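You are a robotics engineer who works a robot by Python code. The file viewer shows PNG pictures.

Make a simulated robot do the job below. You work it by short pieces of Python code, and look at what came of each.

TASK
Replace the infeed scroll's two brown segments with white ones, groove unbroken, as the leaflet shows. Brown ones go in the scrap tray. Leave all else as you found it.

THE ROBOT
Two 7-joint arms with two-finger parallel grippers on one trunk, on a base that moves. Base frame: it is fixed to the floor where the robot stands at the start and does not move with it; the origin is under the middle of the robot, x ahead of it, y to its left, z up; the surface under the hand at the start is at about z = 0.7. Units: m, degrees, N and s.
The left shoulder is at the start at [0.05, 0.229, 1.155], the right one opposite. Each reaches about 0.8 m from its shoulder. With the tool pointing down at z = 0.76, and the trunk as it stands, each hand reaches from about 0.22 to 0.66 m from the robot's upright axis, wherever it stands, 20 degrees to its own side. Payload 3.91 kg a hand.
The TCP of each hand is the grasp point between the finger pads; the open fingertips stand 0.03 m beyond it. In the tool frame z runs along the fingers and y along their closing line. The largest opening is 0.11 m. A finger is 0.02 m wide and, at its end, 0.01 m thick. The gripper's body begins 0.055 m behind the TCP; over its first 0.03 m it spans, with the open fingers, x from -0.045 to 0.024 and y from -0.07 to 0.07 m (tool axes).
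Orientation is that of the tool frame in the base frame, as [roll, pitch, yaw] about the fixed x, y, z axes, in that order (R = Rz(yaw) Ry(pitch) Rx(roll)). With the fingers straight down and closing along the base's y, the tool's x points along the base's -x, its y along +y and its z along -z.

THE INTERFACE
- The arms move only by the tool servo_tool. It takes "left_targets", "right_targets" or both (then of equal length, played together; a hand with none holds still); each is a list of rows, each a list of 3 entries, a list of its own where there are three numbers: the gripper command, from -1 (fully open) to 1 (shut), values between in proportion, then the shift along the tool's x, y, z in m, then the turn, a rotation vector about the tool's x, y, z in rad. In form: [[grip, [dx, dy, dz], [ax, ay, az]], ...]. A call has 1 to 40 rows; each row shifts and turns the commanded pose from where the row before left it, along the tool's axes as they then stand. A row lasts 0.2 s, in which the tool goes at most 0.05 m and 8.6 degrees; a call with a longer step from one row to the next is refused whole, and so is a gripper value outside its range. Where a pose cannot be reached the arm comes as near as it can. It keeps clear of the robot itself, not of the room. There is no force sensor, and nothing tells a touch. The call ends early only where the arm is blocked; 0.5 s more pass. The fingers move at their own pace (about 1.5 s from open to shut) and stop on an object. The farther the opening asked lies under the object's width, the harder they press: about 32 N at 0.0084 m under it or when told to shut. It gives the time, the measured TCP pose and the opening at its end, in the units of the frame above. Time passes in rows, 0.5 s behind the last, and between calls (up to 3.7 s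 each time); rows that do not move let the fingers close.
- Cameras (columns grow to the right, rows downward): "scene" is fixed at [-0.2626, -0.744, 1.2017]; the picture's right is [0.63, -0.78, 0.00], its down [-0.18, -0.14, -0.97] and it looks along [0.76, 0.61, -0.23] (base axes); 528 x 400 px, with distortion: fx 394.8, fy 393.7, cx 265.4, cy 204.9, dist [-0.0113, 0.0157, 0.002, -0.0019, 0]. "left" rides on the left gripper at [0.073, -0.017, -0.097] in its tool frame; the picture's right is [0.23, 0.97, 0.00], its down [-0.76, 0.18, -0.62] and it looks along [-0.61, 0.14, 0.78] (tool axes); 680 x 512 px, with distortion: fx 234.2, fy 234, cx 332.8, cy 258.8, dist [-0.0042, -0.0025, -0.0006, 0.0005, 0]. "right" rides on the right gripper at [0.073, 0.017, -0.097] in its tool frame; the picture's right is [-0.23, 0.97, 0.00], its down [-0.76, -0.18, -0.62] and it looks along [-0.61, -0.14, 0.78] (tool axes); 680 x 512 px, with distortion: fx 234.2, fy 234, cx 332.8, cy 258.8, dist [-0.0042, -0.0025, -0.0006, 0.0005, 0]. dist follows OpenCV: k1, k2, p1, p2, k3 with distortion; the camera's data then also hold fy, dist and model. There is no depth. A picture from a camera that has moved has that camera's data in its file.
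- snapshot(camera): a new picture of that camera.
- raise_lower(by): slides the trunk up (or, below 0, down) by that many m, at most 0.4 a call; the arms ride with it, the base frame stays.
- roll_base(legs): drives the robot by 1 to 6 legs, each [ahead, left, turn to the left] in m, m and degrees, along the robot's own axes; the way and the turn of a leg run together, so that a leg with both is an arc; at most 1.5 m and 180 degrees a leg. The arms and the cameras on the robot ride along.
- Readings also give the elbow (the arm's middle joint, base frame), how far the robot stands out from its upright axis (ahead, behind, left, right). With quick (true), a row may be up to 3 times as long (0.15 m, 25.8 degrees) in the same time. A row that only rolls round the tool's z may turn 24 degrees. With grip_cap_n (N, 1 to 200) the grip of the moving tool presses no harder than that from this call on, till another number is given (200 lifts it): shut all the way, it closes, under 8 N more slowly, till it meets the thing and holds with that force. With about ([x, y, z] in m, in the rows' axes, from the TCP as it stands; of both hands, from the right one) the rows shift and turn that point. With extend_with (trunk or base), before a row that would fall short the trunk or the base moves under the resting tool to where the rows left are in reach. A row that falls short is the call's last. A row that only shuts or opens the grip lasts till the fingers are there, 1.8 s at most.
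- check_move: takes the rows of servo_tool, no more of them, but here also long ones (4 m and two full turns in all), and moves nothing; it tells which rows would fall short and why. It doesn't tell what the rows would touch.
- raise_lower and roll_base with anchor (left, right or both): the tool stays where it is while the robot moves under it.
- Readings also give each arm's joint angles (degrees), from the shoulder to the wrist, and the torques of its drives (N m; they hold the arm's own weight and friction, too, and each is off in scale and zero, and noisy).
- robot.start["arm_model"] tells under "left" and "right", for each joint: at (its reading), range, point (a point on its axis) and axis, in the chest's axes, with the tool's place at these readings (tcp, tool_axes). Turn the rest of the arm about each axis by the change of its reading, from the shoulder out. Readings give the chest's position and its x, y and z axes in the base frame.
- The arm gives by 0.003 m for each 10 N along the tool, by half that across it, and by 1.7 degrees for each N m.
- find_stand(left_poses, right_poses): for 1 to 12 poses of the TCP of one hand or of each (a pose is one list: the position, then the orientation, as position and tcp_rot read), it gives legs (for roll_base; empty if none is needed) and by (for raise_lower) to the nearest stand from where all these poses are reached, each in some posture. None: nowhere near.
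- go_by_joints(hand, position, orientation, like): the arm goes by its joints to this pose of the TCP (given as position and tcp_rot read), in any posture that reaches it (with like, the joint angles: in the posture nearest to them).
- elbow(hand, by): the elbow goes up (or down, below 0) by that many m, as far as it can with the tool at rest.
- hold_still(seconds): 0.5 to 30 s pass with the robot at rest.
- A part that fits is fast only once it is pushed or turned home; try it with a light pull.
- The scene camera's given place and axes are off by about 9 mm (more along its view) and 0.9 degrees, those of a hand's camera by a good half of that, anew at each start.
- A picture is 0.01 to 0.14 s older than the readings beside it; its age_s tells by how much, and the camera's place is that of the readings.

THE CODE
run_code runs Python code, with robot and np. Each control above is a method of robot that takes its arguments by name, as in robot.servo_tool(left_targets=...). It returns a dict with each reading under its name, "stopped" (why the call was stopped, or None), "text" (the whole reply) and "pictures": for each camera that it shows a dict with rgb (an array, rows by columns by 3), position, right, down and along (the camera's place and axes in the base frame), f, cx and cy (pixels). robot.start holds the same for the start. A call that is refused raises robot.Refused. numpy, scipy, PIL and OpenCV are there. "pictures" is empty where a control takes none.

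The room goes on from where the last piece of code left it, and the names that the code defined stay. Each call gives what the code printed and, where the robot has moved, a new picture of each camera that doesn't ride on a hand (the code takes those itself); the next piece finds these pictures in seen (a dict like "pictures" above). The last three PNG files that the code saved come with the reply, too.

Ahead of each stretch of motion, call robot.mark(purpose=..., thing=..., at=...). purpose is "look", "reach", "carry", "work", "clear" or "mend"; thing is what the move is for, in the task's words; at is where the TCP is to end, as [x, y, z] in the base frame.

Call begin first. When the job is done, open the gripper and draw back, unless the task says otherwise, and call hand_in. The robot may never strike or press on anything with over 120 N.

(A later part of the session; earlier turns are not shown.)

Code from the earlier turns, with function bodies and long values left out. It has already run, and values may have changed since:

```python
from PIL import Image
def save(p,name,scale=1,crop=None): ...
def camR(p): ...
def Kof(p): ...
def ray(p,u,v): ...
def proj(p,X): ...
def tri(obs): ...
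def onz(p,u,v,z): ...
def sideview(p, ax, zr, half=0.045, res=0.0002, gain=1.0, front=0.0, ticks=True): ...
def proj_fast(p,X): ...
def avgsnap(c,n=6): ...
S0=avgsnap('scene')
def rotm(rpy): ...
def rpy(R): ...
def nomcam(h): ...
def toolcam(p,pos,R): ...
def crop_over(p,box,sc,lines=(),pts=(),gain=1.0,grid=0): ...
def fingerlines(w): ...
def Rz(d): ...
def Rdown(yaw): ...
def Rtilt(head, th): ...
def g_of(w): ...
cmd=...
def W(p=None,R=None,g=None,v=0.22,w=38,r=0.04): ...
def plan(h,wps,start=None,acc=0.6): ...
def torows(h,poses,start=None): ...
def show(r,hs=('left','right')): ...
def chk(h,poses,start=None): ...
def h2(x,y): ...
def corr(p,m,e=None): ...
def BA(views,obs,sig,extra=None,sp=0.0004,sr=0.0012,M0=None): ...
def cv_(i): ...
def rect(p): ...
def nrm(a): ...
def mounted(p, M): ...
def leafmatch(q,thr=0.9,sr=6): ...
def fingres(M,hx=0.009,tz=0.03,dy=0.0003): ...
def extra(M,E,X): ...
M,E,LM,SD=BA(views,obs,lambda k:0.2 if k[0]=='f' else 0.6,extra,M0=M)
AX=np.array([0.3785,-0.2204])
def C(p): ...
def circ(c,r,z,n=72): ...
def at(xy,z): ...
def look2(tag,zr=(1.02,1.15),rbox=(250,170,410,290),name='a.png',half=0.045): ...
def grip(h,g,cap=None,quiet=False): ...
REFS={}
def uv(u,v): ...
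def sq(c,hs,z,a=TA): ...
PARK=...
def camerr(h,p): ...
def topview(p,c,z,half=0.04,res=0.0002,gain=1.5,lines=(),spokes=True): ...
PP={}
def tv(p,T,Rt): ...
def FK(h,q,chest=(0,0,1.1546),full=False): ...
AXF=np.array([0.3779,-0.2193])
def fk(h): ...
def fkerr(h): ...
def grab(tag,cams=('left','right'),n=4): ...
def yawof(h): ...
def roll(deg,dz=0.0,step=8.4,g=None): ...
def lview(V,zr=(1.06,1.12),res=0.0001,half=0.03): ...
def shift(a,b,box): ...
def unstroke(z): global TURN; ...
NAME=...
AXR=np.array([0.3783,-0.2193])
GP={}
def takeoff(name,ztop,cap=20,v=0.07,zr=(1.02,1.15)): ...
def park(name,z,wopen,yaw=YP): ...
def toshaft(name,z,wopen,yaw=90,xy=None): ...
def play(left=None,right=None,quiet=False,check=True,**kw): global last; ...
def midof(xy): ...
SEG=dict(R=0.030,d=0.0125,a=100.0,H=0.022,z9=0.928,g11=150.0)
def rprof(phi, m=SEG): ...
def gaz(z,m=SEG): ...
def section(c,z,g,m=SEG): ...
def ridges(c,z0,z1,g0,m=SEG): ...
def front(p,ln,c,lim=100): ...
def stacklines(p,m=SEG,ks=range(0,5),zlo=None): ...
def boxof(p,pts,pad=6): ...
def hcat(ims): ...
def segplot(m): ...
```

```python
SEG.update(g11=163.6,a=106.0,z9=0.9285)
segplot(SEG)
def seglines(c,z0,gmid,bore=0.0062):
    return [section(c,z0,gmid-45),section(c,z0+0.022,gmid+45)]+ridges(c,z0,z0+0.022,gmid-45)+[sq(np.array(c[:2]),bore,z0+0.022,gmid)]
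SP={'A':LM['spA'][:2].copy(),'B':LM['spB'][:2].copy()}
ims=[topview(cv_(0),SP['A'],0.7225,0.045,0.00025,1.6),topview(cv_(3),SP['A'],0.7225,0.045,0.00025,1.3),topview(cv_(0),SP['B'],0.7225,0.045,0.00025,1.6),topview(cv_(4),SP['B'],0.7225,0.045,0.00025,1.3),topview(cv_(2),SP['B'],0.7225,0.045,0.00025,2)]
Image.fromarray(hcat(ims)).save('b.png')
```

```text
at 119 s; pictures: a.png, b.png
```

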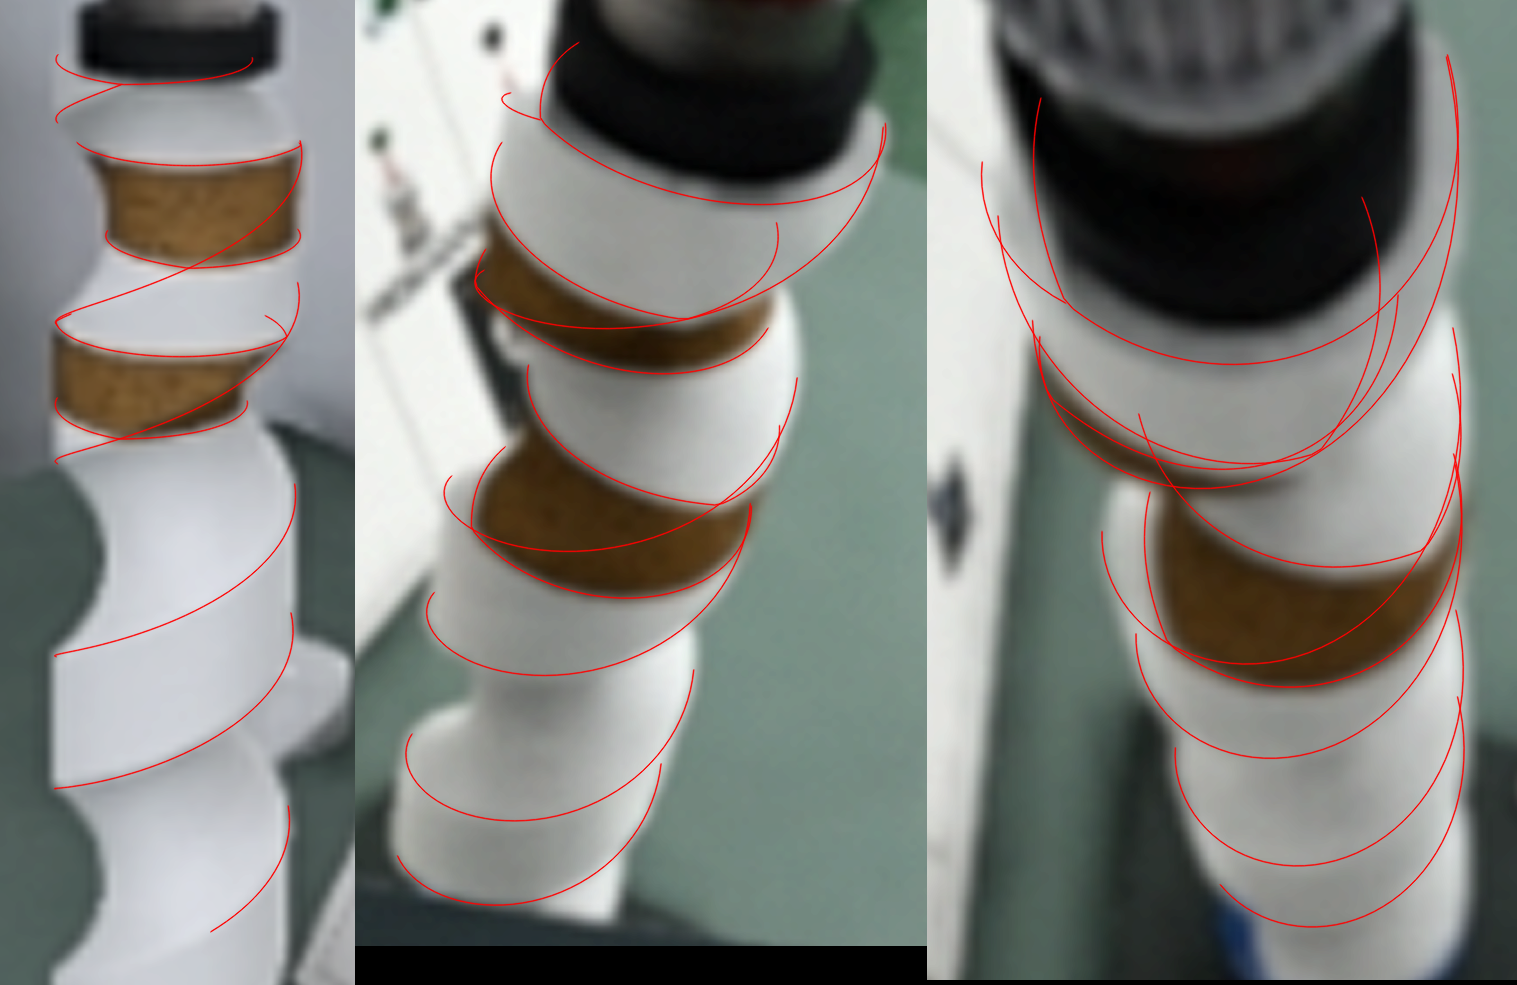

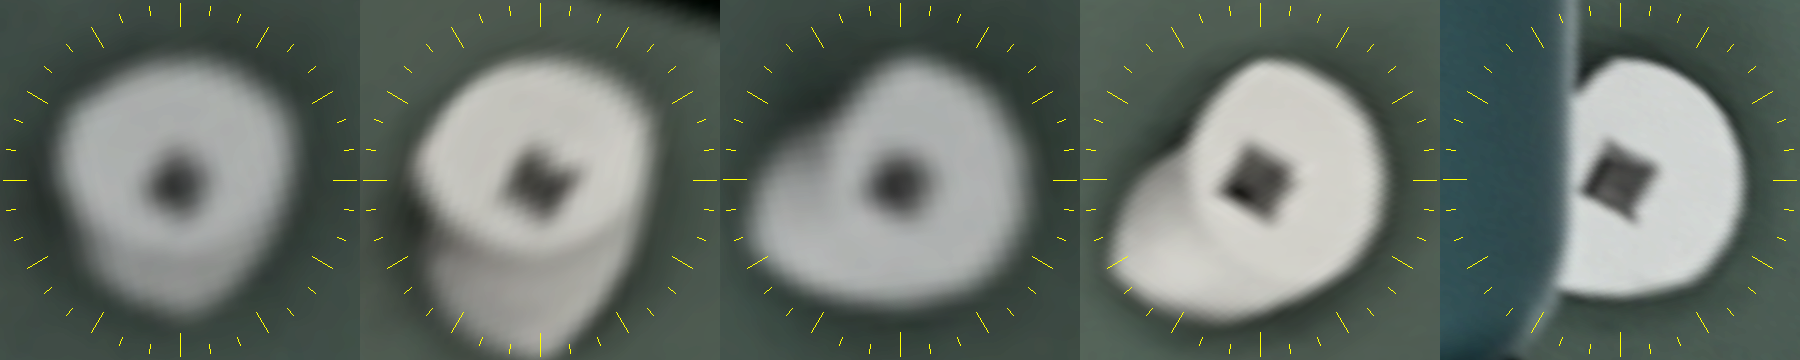

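```python
TH=30.0
def dirv(a): return np.array([np.cos(np.radians(a)),np.sin(np.radians(a)),0.0])
def TP(xy,zb,head,s=0.004,z0=0.002,lat=0.0,th=TH):
    t=np.radians(th);fw=0.03*np.cos(t)-0.01*np.sin(t);up=0.03*np.sin(t)+0.01*np.cos(t)
    return at(xy,zb+z0+up)+dirv(head)*(s-fw)+dirv(head+90)*lat
HR=73.6;HL=-106.4
Rr=Rtilt(HR,TH);Rl=Rtilt(HL,TH)
pd=TP(AXR,1.0165,HR,s=0.004,z0=0.003)
p=cmd['right'][0]
wp=[W(at(p,0.80),v=0.15,r=0.04),W(pd-dirv(HR)*0.085+[0,0,0.01],Rr,g_of(0.072),r=0.04),W(pd-dirv(HR)*0.03+[0,0,0.003],v=0.1)]
pr=plan('right',wp);print(len(pr));chk('right',pr)
PARK['disc']=uv(0.292,-0.29);PARK['s12']=uv(0.292,-0.46)
for nm,hd in(('disc',10),('disc',30),('s12',10),('s12',30)):
    q=TP(PARK[nm],0.7005,hd)
    pr=plan('right',wp+[W(pd,r=0),W(pd+[0,0,0.105],r=0.003),W(pd+[0,0,0.105]-dirv(HR)*0.10,r=0.05),W(q+[0,0,0.07],Rtilt(hd,TH)),W(q)])
    print(nm,hd,len(pr),end=' ');chk('right',pr)
pl=plan('left',[W(TP(AXR,0.9725,HL)-dirv(HL)*0.06,Rl),W(TP(AXR,0.9725,HL)),W(TP(AXR,0.9285,HL)),W(TP(AXR,1.12,HL))]);chk('left',pl)
```

```text
14
every row is in reach
disc 10 30 every row is in reach
disc 30 30 every row is in reach
s12 10 31 every row is in reach
s12 30 31 every row is in reach
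every row is in reach
at 119 s; pictures: scene
```

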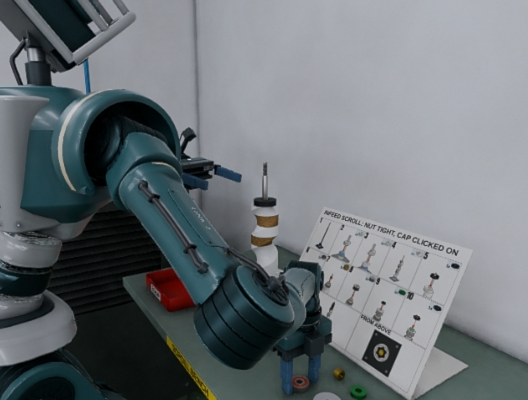

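```python
robot.mark(purpose='reach',thing='black end disc',at=list(pd))
play(right=plan('right',wp));fkerr('right')
def look3(tag,zr=(0.97,1.13),name='a.png',half=0.055,h='right',rbox=(230,130,430,300)):
    V=grab(tag,('left','right','scene'));o='left' if h=='right' else 'right'
    a=sideview(C(V[o]),AX,zr,gain=2.0 if o=='left' else 1.4,half=half,res=0.00022);b=sideview(C(V['scene']),AX,zr,gain=1.3,half=half,res=0.00022)
    sc=a.shape[0]/(rbox[3]-rbox[1]);c=crop_over(V[h],rbox,sc,gain=1.4 if h=='right' else 1.9,grid=20)
    Image.fromarray(hcat([a,b,c])).save(name);return V
V=look3('disc_pre')
save(V['right'],'r.png',1.5)
q=tv(V['right'],*V['right']['fk'])
Image.fromarray(crop_over(q,(260,100,400,260),6,[circ(AX,.024,1.0285),circ(AX,.006,1.081),circ(AX,.004,1.1095),sq(AX,0.007,1.0285),section(AX,1.0165,gaz(1.0165))],gain=1.5,grid=20)).save('b.png')
```

```text
right pos [ 0.3649 -0.2674  1.0469] err mm [-0.1 -3.   0.7] rot err [0.06 0.19 0.15] w 0.0719 
   q [-4.0, 62.0, 19.8, 121.6, -62.9, 75.5, -47.0] tq [5.5, 8.07, 5.94, 2.35, 0.58, -0.7, 0.06] elb [0.0603, -0.5067, 1.0157]
t 121.9 chest [0.0005, 0.0006, 1.1544] stopped None
right FK [ 0.3651 -0.266   1.0462] -cmd [ 0.1 -1.6  0. ] [-0.04  0.19  0.14] -axis [-12.8 -46.7]
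at 122 s; pictures: scene, a.png, r.png, b.png
```

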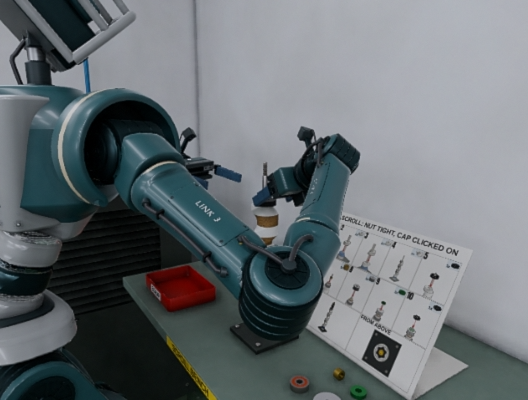

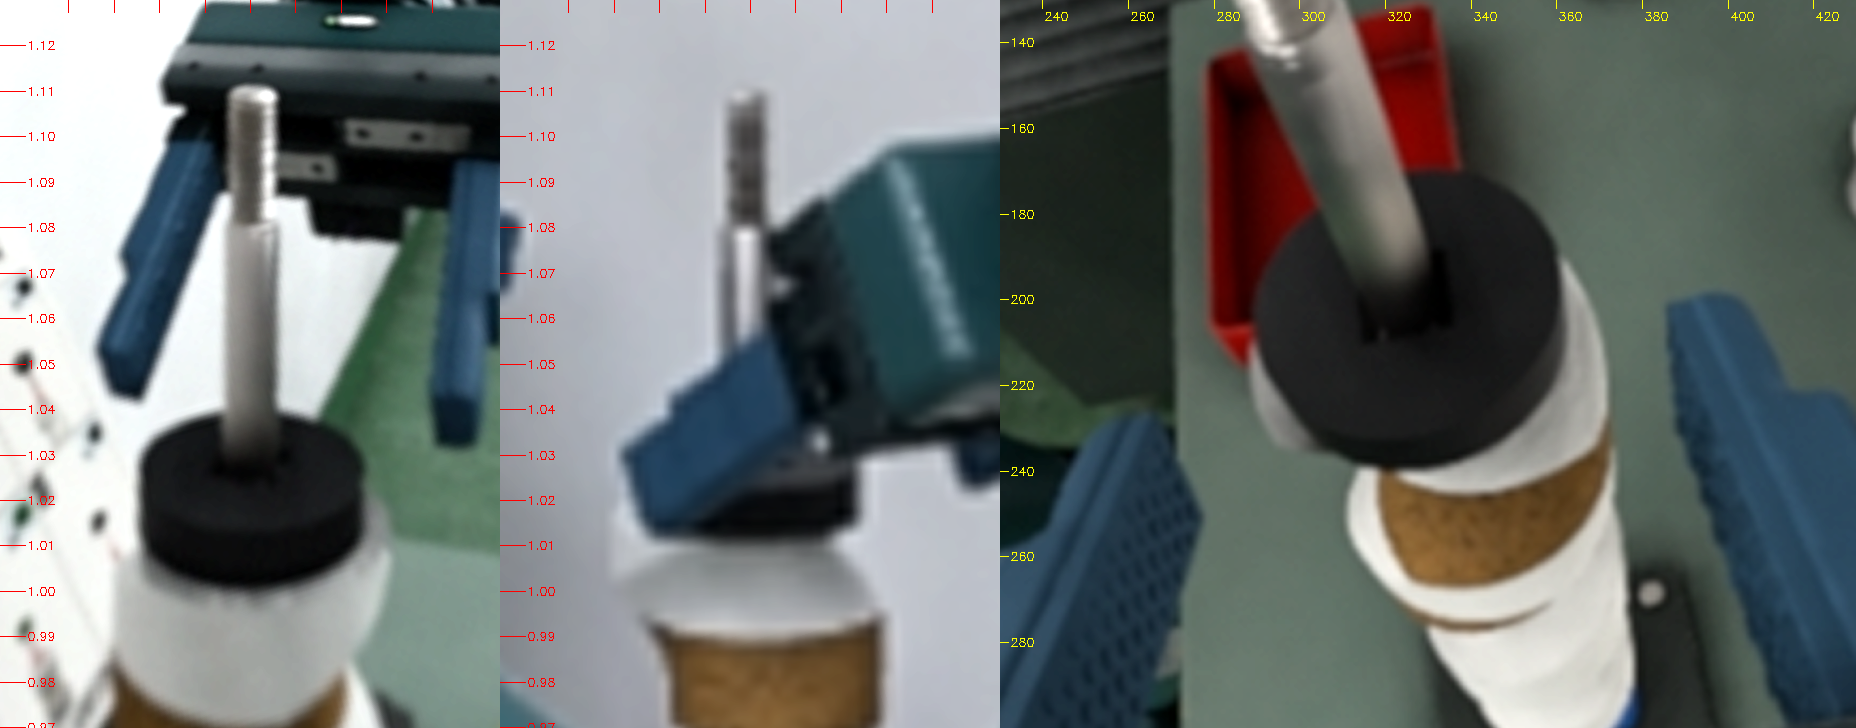

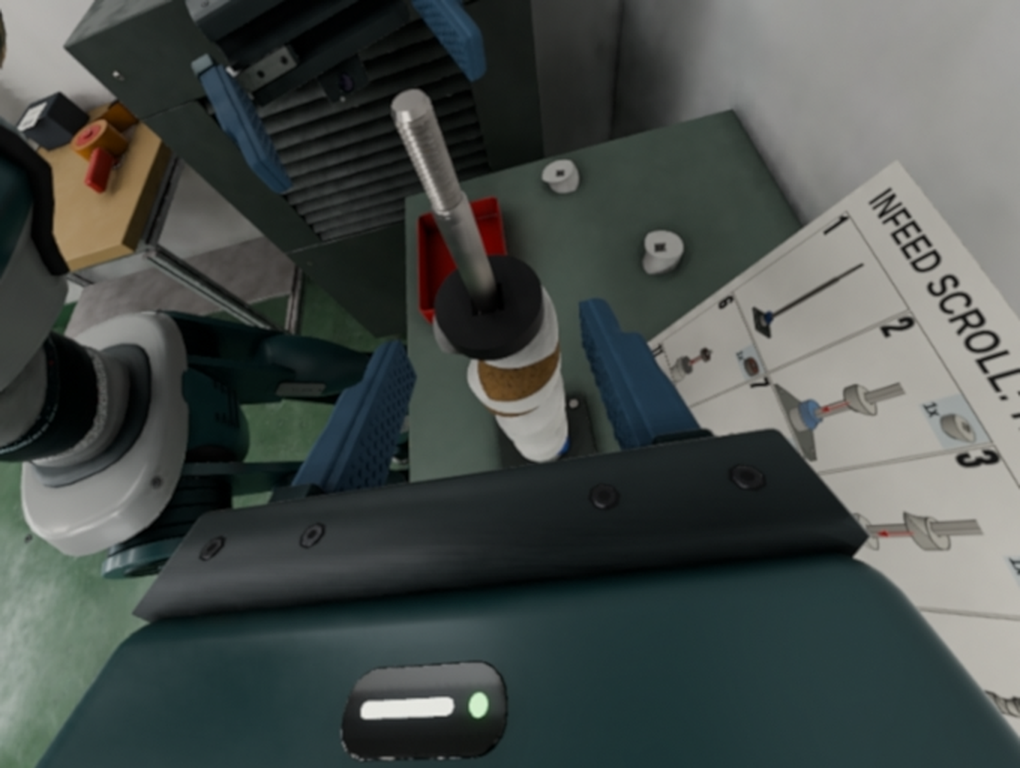

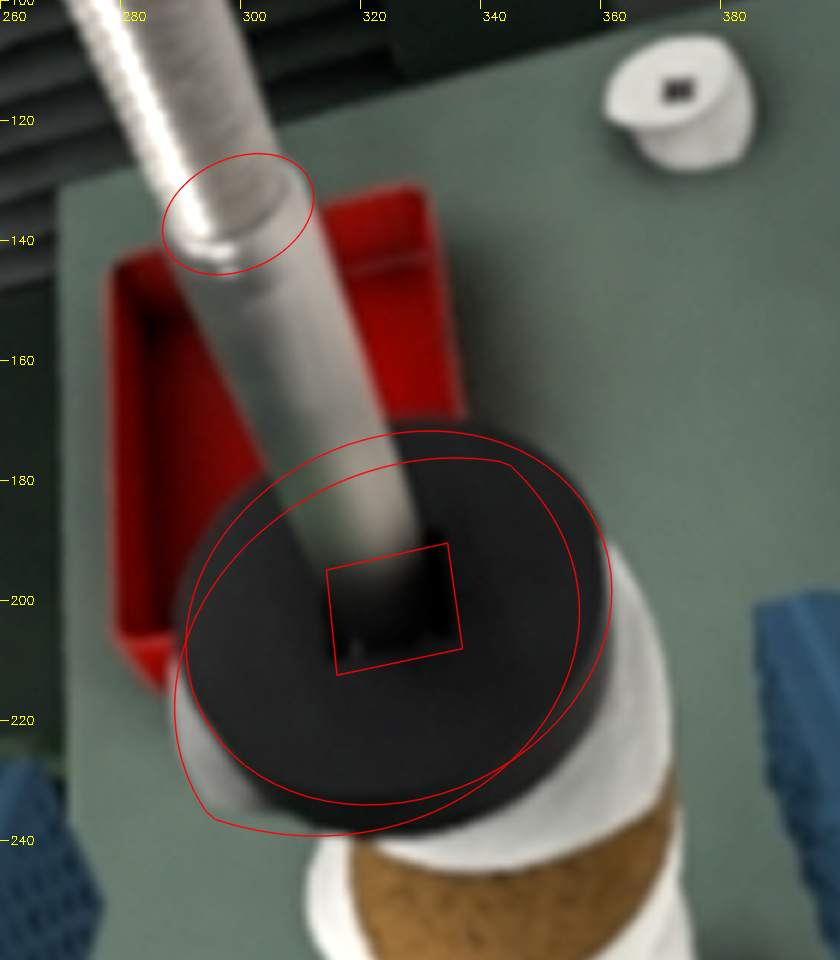

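```python
AX0=AX.copy()
def fkcam(p):  # camera from the joint readings, in the frame of the picture measurements
    T,Rt=p['fk'];return tv(p,T+np.r_[AX-AXF,0],Rt)
play(right=plan('right',[W(pd+[-0.0005,0.0014,-0.0005],v=0.05)]));fkerr('right')
V=look3('disc_pre2')
def wfing(p): T,Rt=p['fk'];return [T+np.r_[AX-AXF,0]+l@Rt.T for l in fingerlines(p['w'])]
Image.fromarray(hcat([crop_over(fkcam(V['right']),(260,140,400,300),5,[circ(AX,.024,1.0285),circ(AX,.006,1.081),sq(AX,0.007,1.0285)],gain=1.5,grid=20),crop_over(C(V['left']),(290,120,400,220),8,wfing(V['right'])+[circ(AX,.024,1.0285),circ(AX,.024,1.0165)],gain=2.2)])).save('b.png')
```

```text
right pos [ 0.3707 -0.2354  1.0421] err mm [-2.3 -1.2 -0.6] rot err [ 0.04  0.14 -0.04] w 0.0719 
   q [1.8, 63.0, 10.5, 124.1, -65.9, 69.8, -43.5] tq [6.85, 7.99, 5.92, 2.3, 0.49, -0.75, 0.08] elb [0.0775, -0.5065, 1.0152]
t 123.2 chest [0.0005, 0.0007, 1.1544] stopped None
right FK [ 0.3721 -0.2345  1.0416] -cmd [-0.9 -0.4 -1. ] [0.09 0.23 0.05] -axis [ -5.8 -15.2]
at 123 s; pictures: scene, a.png, b.png
```

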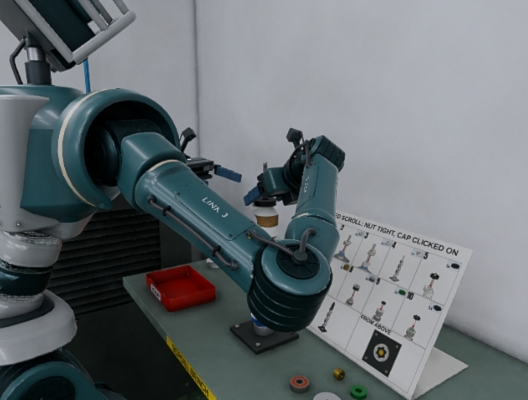

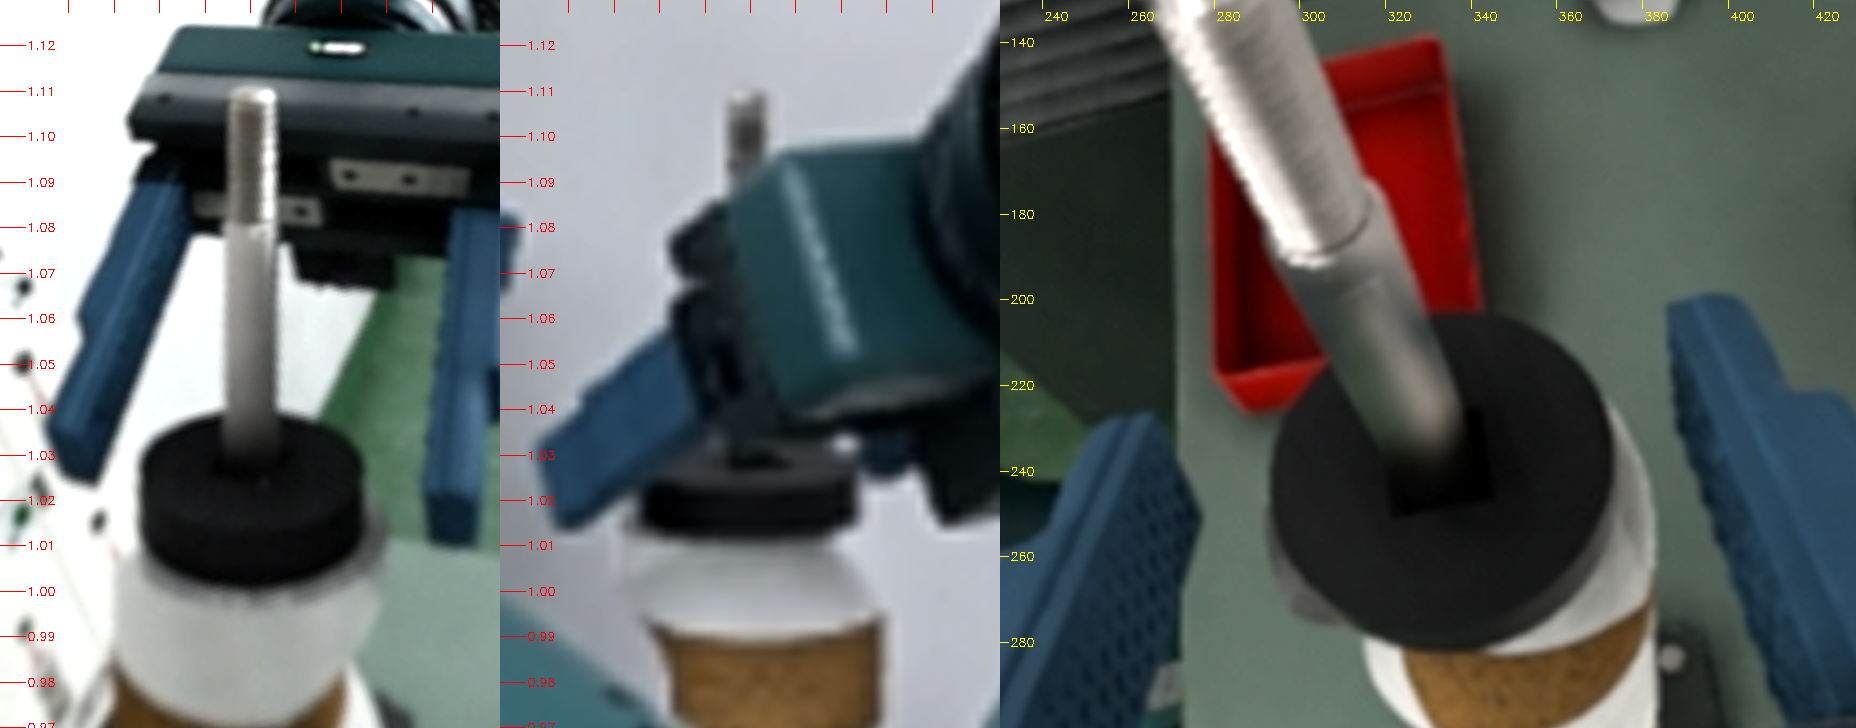

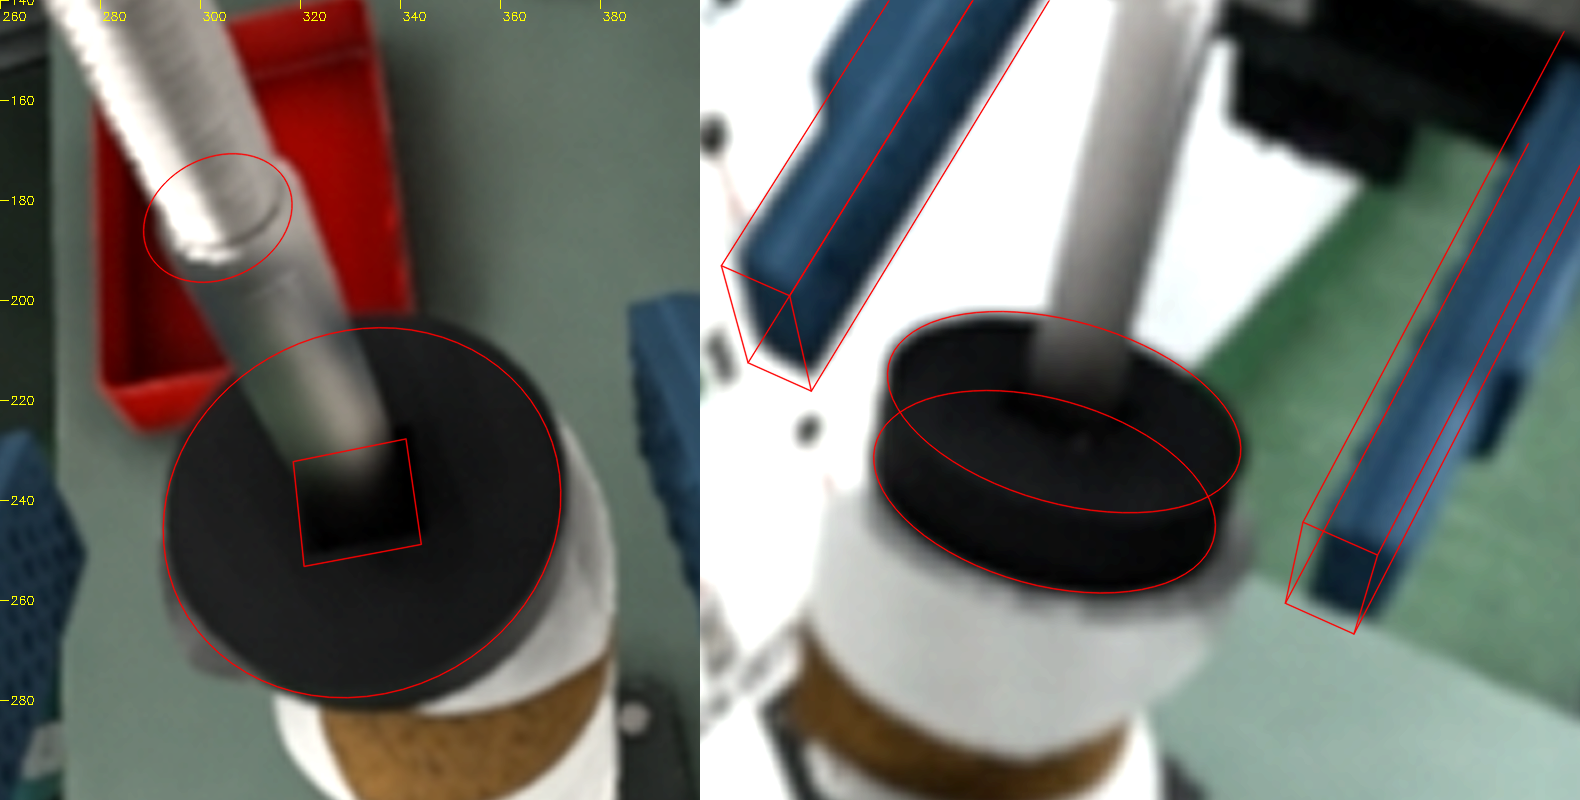

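```python
play(right=[(cmd['right'][0]-dirv(HR+90)*0.0016,Rr,g_of(0.058))],quiet=True)
def takeoff2(h,name,dz,cap=22,v=0.08,zr=(0.97,1.13),slow=0.012):
    robot.mark(purpose='work',thing=NAME[name],at=list(cmd[h][0]+[0,0,dz]))
    grip(h,1.0,cap);fkerr(h);GP[name]=[np.array(cmd[h][0]),np.array(cmd[h][1])]
    REFS[name+'_on']=look3(name+'_on',zr,name='a.png',h=h)
    p=cmd[h][0]
    play(**{h:plan(h,[W(p+[0,0,slow],v=0.04),W(p+[0,0,dz],v=v)])});fkerr(h)
    REFS[name+'_off']=look3(name+'_off',(zr[0]+0.02,zr[1]+0.02),name='b.png',h=h)
takeoff2('right','disc',0.105)
```

```text
right pos [ 0.3743 -0.2363  1.0427] err mm [-0.2 -1.7  0. ] rot err [0.2  0.31 0.21] w 0.0488 
   q [2.6, 63.1, 9.8, 123.3, -65.5, 70.2, -44.0] tq [7.0, 7.97, 6.55, 1.15, 0.18, -0.91, 0.03] elb [0.0736, -0.5052, 1.0202]
t 125.1 chest [0.0003, 0.0009, 1.1544] stopped None
right FK [ 0.374  -0.236   1.0415] -cmd [-0.5 -1.4 -1.1] [0.11 0.38 0.32] -axis [ -3.9 -16.7]
right pos [ 0.3755 -0.2374  1.1451] err mm [ 1.  -2.8 -2.6] rot err [-0.06 -0.19 -0.15] w 0.0488 
   q [26.3, 71.1, 1.9, 121.0, -56.3, 73.3, -32.8] tq [6.83, 7.15, 6.52, 0.43, 0.5, -0.88, 0.06] elb [0.1118, -0.5213, 1.076]
t 127.1 chest [0.0006, 0.0007, 1.1544] stopped None
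right FK [ 0.3758 -0.2372  1.1444] -cmd [ 1.3 -2.5 -3.3] [-0.11 -0.06 -0.12] -axis [ -2.1 -17.9]
at 127 s; pictures: scene, a.png, b.png
```

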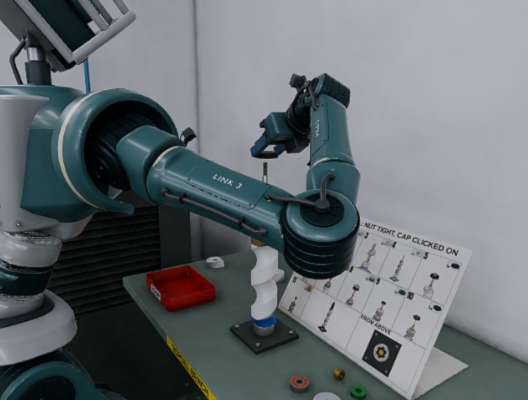

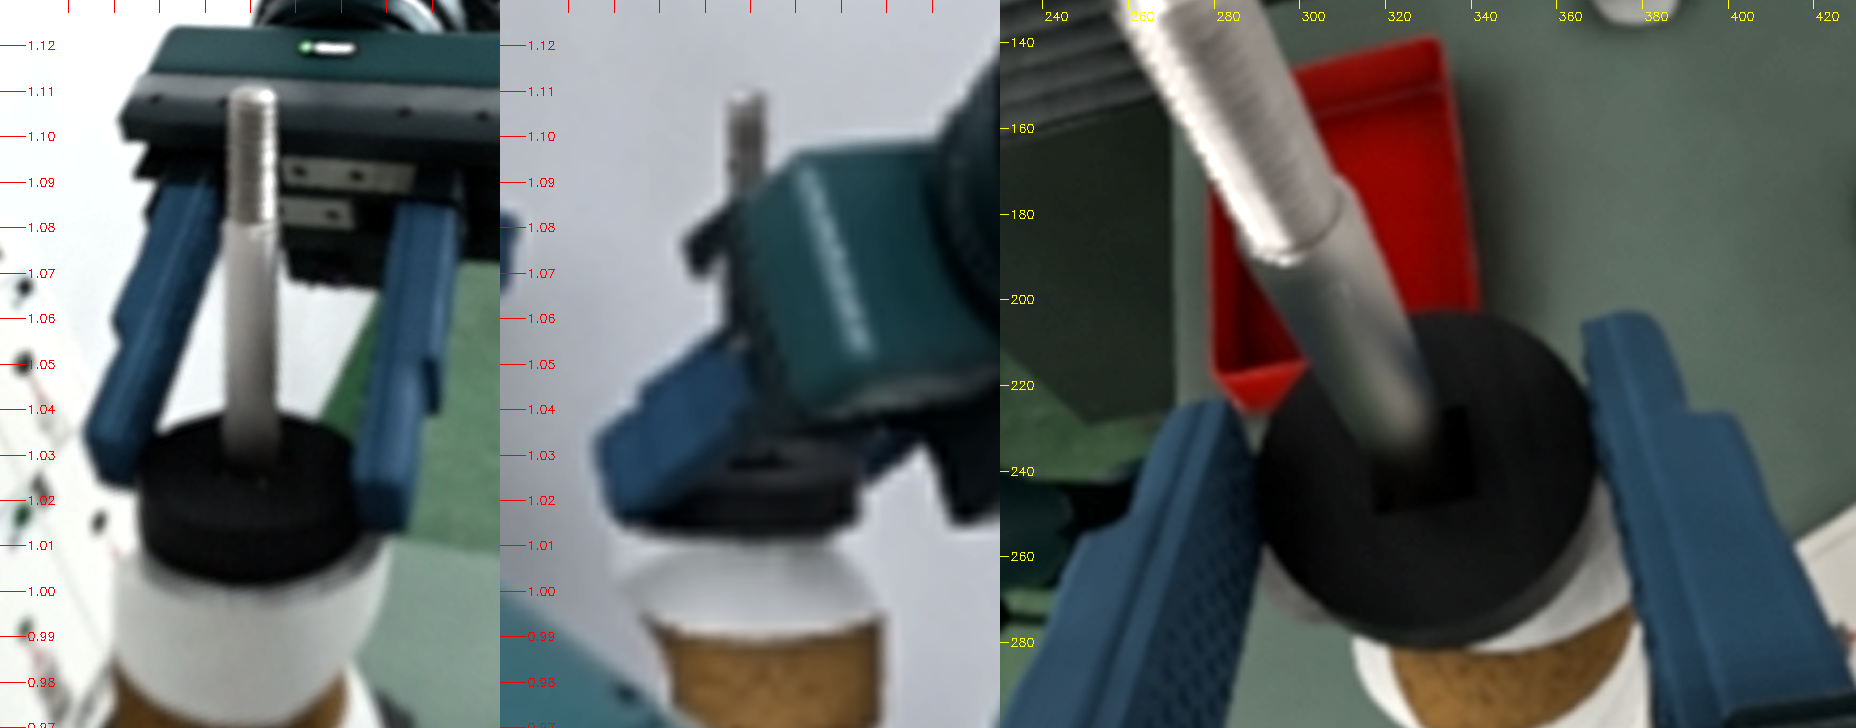

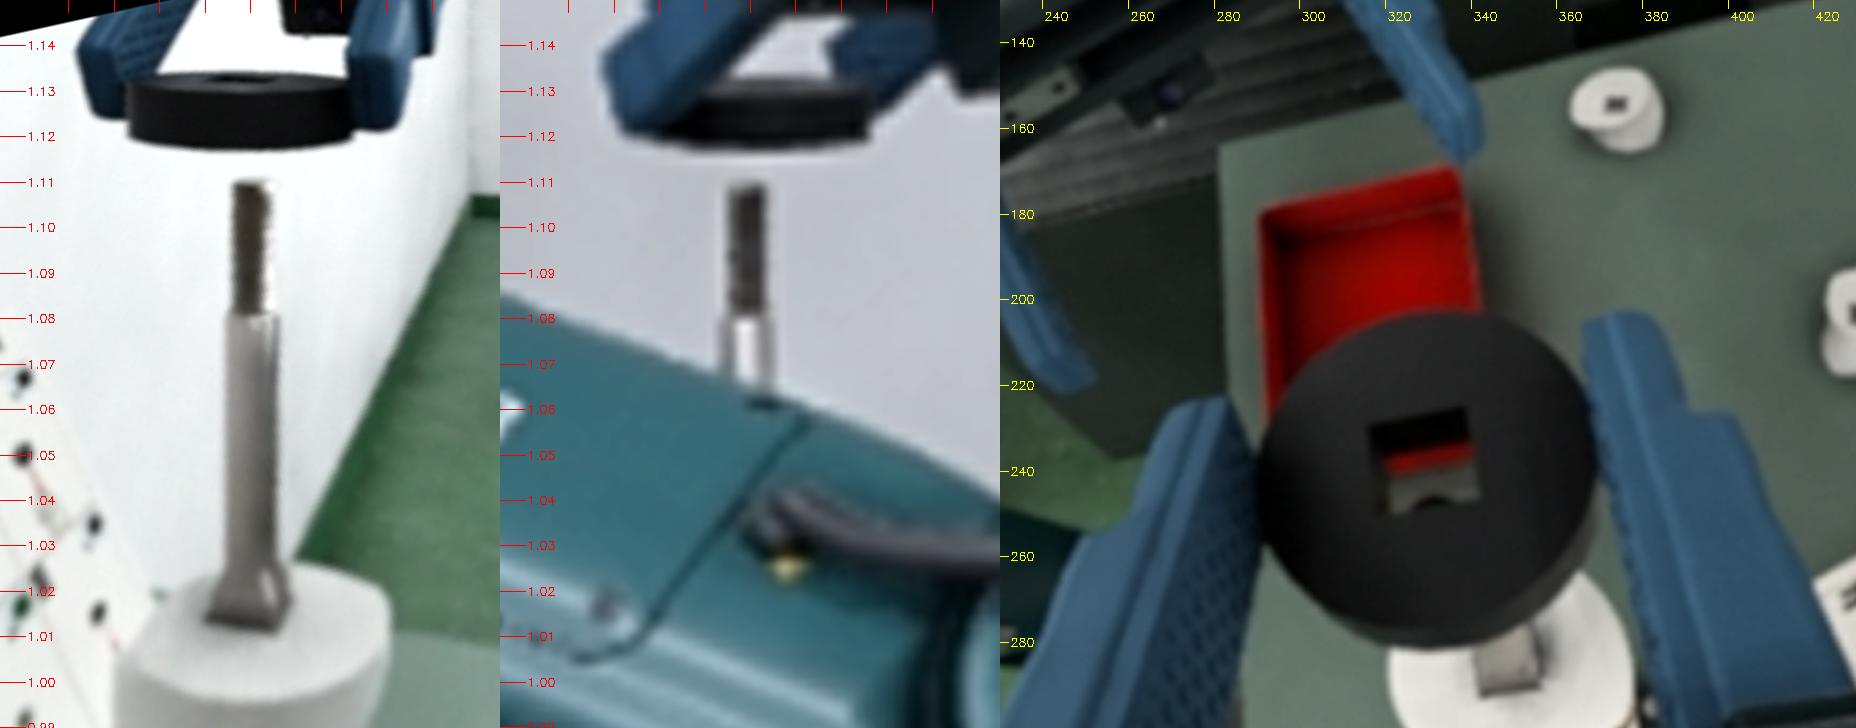

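```python
def shaftback(z,d=0.10,head=HR): return at(AXR,z)-dirv(head)*d
def park2(name,hd,dzc,s,wopen):
    q=TP(PARK[name],0.7005,hd,s=s);q[2]=0.7005+dzc;Rq=Rtilt(hd,TH);p=cmd['right'][0]
    robot.mark(purpose='carry',thing=NAME[name],at=list(q))
    mid=at(AXR+(PARK[name]-AXR)/np.linalg.norm(PARK[name]-AXR)*0.135,p[2]-0.003)
    play(right=plan('right',[W(mid,Rtilt(HR+(hd-HR)*0.25,TH),r=0.06),W(q+[0,0,0.07],Rq,r=0.05),W(q+[0,0,0.011],v=0.12),W(q,v=0.025)]));fkerr('right')
    REFS[name+'_park']=grab(name+'_park',('right',));PP[name]=[np.array(cmd['right'][0]),np.array(cmd['right'][1])]
    Image.fromarray(np.hstack([crop_over(REFS[name+k]['right'],(260,170,410,310),5,gain=1.5,grid=20) for k in('_off','_park')])).save('b.png')
def release2(name,wopen,h='right'):
    robot.mark(purpose='clear',thing=NAME[name],at=list(cmd[h][0]+[0,0,0.07]))
    grip(h,g_of(wopen),quiet=True)
    REFS[name+'_rel']=grab(name+'_rel',(h,))
    Image.fromarray(np.hstack([crop_over(REFS[name+k][h],(260,170,410,310),4,gain=1.5,grid=20) for k in('_off','_park','_rel')])).save('b.png')
park2('disc',12,0.0255,0.004,0.07)
```

```text
CHECK right hand would fall short: row 6, 7 (row 6: joint 4 at its end (1 is at the shoulder); short by 0.032 m and 4.0 degrees; another posture of the arm reaches the last pose; with extend_with the robot looks for a place from which the rows are in reach)
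Traceback (most recent call last):
  File "code47", line 14, in <module>
    park2('disc',12,0.0255,0.004,0.07)
    ~~~~~^^^^^^^^^^^^^^^^^^^^^^^^^^^^^
  File "code47", line 6, in park2
    play(right=plan('right',[W(mid,Rtilt(HR+(hd-HR)*0.25,TH),r=0.06),W(q+[0,0,0.07],Rq,r=0.05),W(q+[0,0,0.011],v=0.12),W(q,v=0.025)]));fkerr('right')
    ~~~~^^^^^^^^^^^^^^^^^^^^^^^^^^^^^^^^^^^^^^^^^^^^^^^^^^^^^^^^^^^^^^^^^^^^^^^^^^^^^^^^^^^^^^^^^^^^^^^^^^^^^^^^^^^^^^^^^^^^^^^^^^^^^^
  File "code38", line 11, in play
    if t.strip()!='every row is in reach': print('CHECK',t);raise RuntimeError('not in reach')
                                                            ^^^^^^^^^^^^^^^^^^^^^^^^^^^^^^^^^^
RuntimeError: not in reach
at 127 s; pictures: scene
```

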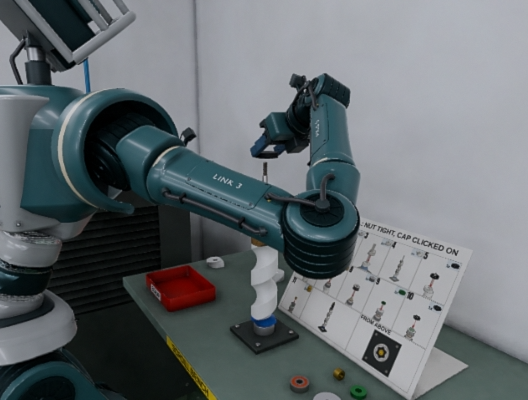

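```python
def parkpath(name,hd,dzc,s,dm=0.14,f=0.0):
    q=TP(PARK[name],0.7005,hd,s=s);q[2]=0.7005+dzc;Rq=Rtilt(hd,TH);p=cmd['right'][0]
    return q,plan('right',[W(shaftback(p[2]-0.003,dm),Rtilt(HR+(hd-HR)*f,TH),r=0.07),W(q+[0,0,0.07],Rq,r=0.05),W(q+[0,0,0.011],v=0.12),W(q,v=0.025)])
for hd in(12,25,35):
    q,pr=parkpath('disc',hd,0.0255,0.004);print(hd,len(pr),end=' ');chk('right',pr)
```

```text
12 17 right hand would fall short: row 11, 12, 13, 14, 15, 16, 17 (row 11: joint 2, 3 at its end (1 is at the shoulder); short by 0.011 m and 2.0 degrees; another posture of the arm reaches the last pose; with extend_with the robot looks for a place from which the rows are in reach)
25 17 every row is in reach
35 17 every row is in reach
at 127 s; pictures: scene
```

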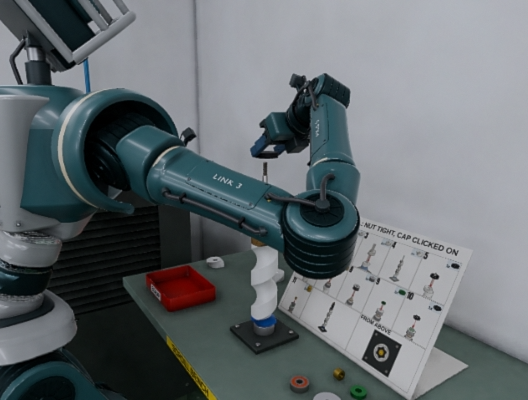

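```python
def park2(name,hd,dzc,s):
    q,pr=parkpath(name,hd,dzc,s)
    robot.mark(purpose='carry',thing=NAME[name],at=list(q))
    play(right=pr);fkerr('right')
    REFS[name+'_park']=grab(name+'_park',('right',));PP[name]=[np.array(cmd['right'][0]),np.array(cmd['right'][1])]
    Image.fromarray(np.hstack([crop_over(REFS[name+k]['right'],(260,170,410,310),5,gain=1.5,grid=20) for k in('_off','_park')])).save('b.png')
park2('disc',35,0.0255,0.004)
```

```text
right pos [ 0.1851 -0.3715  0.7245] err mm [ 0.8 -1.1 -1.5] rot err [0.15 0.23 0.33] w 0.0488 
   q [-36.1, -2.3, 51.5, 103.3, -92.4, 81.9, -98.2] tq [-2.36, 3.33, 3.13, 5.27, 0.52, -0.05, 0.03] elb [-0.1243, -0.2325, 0.8968]
t 130.8 chest [0.0005, 0.0007, 1.154] stopped None
right FK [ 0.1848 -0.3702  0.7246] -cmd [ 0.4  0.2 -1.4] [0.15 0.11 0.23] -axis [-193.1 -150.9]
at 131 s; pictures: scene, b.png
```

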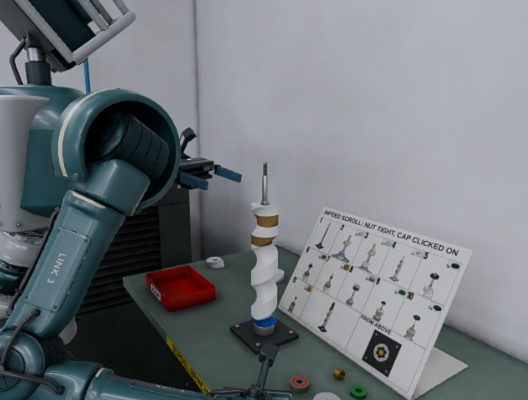

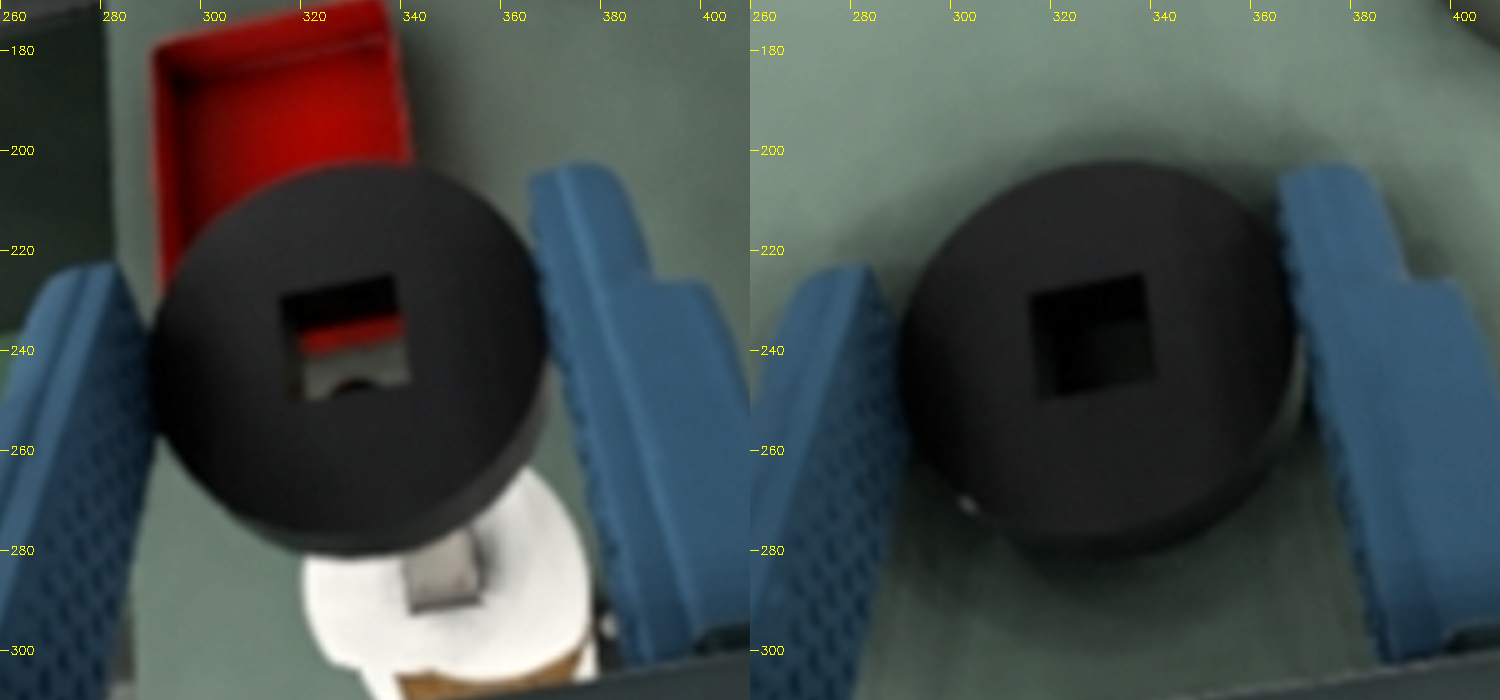

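```python
NAME.update(s12='top white segment',s11='upper brown segment',s10='middle white segment',s9='lower brown segment',nA='new white segment',nB='new white segment')
ZB={k:0.9285+0.022*(k-9) for k in range(8,14)}
release2('disc',0.072)
p12=TP(AXR,ZB[12],HR,s=0.003,z0=0.002)+[0.0005,0.0012,0.0005]
def toside(pg,wopen,stop=0.0):
    p=cmd['right'][0]
    return plan('right',[W(p+[0,0,0.06],v=0.15,r=0.04),W(pg-dirv(HR)*0.125+[0,0,0.01],Rr,g_of(wopen),r=0.06),W(pg-dirv(HR)*0.03+[0,0,0.002],v=0.12,r=0.01),W(pg,v=0.05)])
robot.mark(purpose='reach',thing=NAME['s12'],at=list(p12))
play(right=toside(p12,0.085));fkerr('right')
V=look3('s12_pre',(0.95,1.11))
def segover(V,k,h='right',name='c.png',extra=()):
    o='left' if h=='right' else 'right';q=fkcam(V[h]);ls=[section(AX,ZB[k+1],gaz(ZB[k+1])),sq(AX,0.007,ZB[k+1]),circ(AX,.006,1.081)]
    a=crop_over(q,(250,160,420,320),4.6,ls,gain=1.2 if h=='right' else 1.7,grid=20)
    q=C(V[o]);ls=wfing(V[h])+stacklines(q,ks=(k-9,k-8),zlo=ZB[k]);bx=boxof(q,[circ(AX,.06,ZB[k]),circ(AX,.06,ZB[k+1])]);b=crop_over(q,bx,min(900/(bx[2]-bx[0]),736/(bx[3]-bx[1])),ls,gain=2.0 if o=='left' else 1.3)
    Image.fromarray(hcat([a,b])).save(name)
segover(V,12)
```

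```text
right pos [ 0.375  -0.2372  1.0194] err mm [ 1.3 -1.9 -1.3] rot err [0.03 0.1  0.17] w 0.0846 
   q [4.0, 48.4, 13.3, 122.9, -75.8, 82.1, -42.5] tq [6.21, 6.68, 5.41, 3.24, 0.6, -0.67, 0.02] elb [0.0836, -0.4649, 0.9558]
t 134.9 chest [0.0005, 0.0008, 1.1545] stopped None
right FK [ 0.3749 -0.236   1.0185] -cmd [ 1.2 -0.6 -2.1] [-0.02  0.2   0.17] -axis [ -3.  -16.7]
at 135 s; pictures: scene, b.png, a.png, c.png
```

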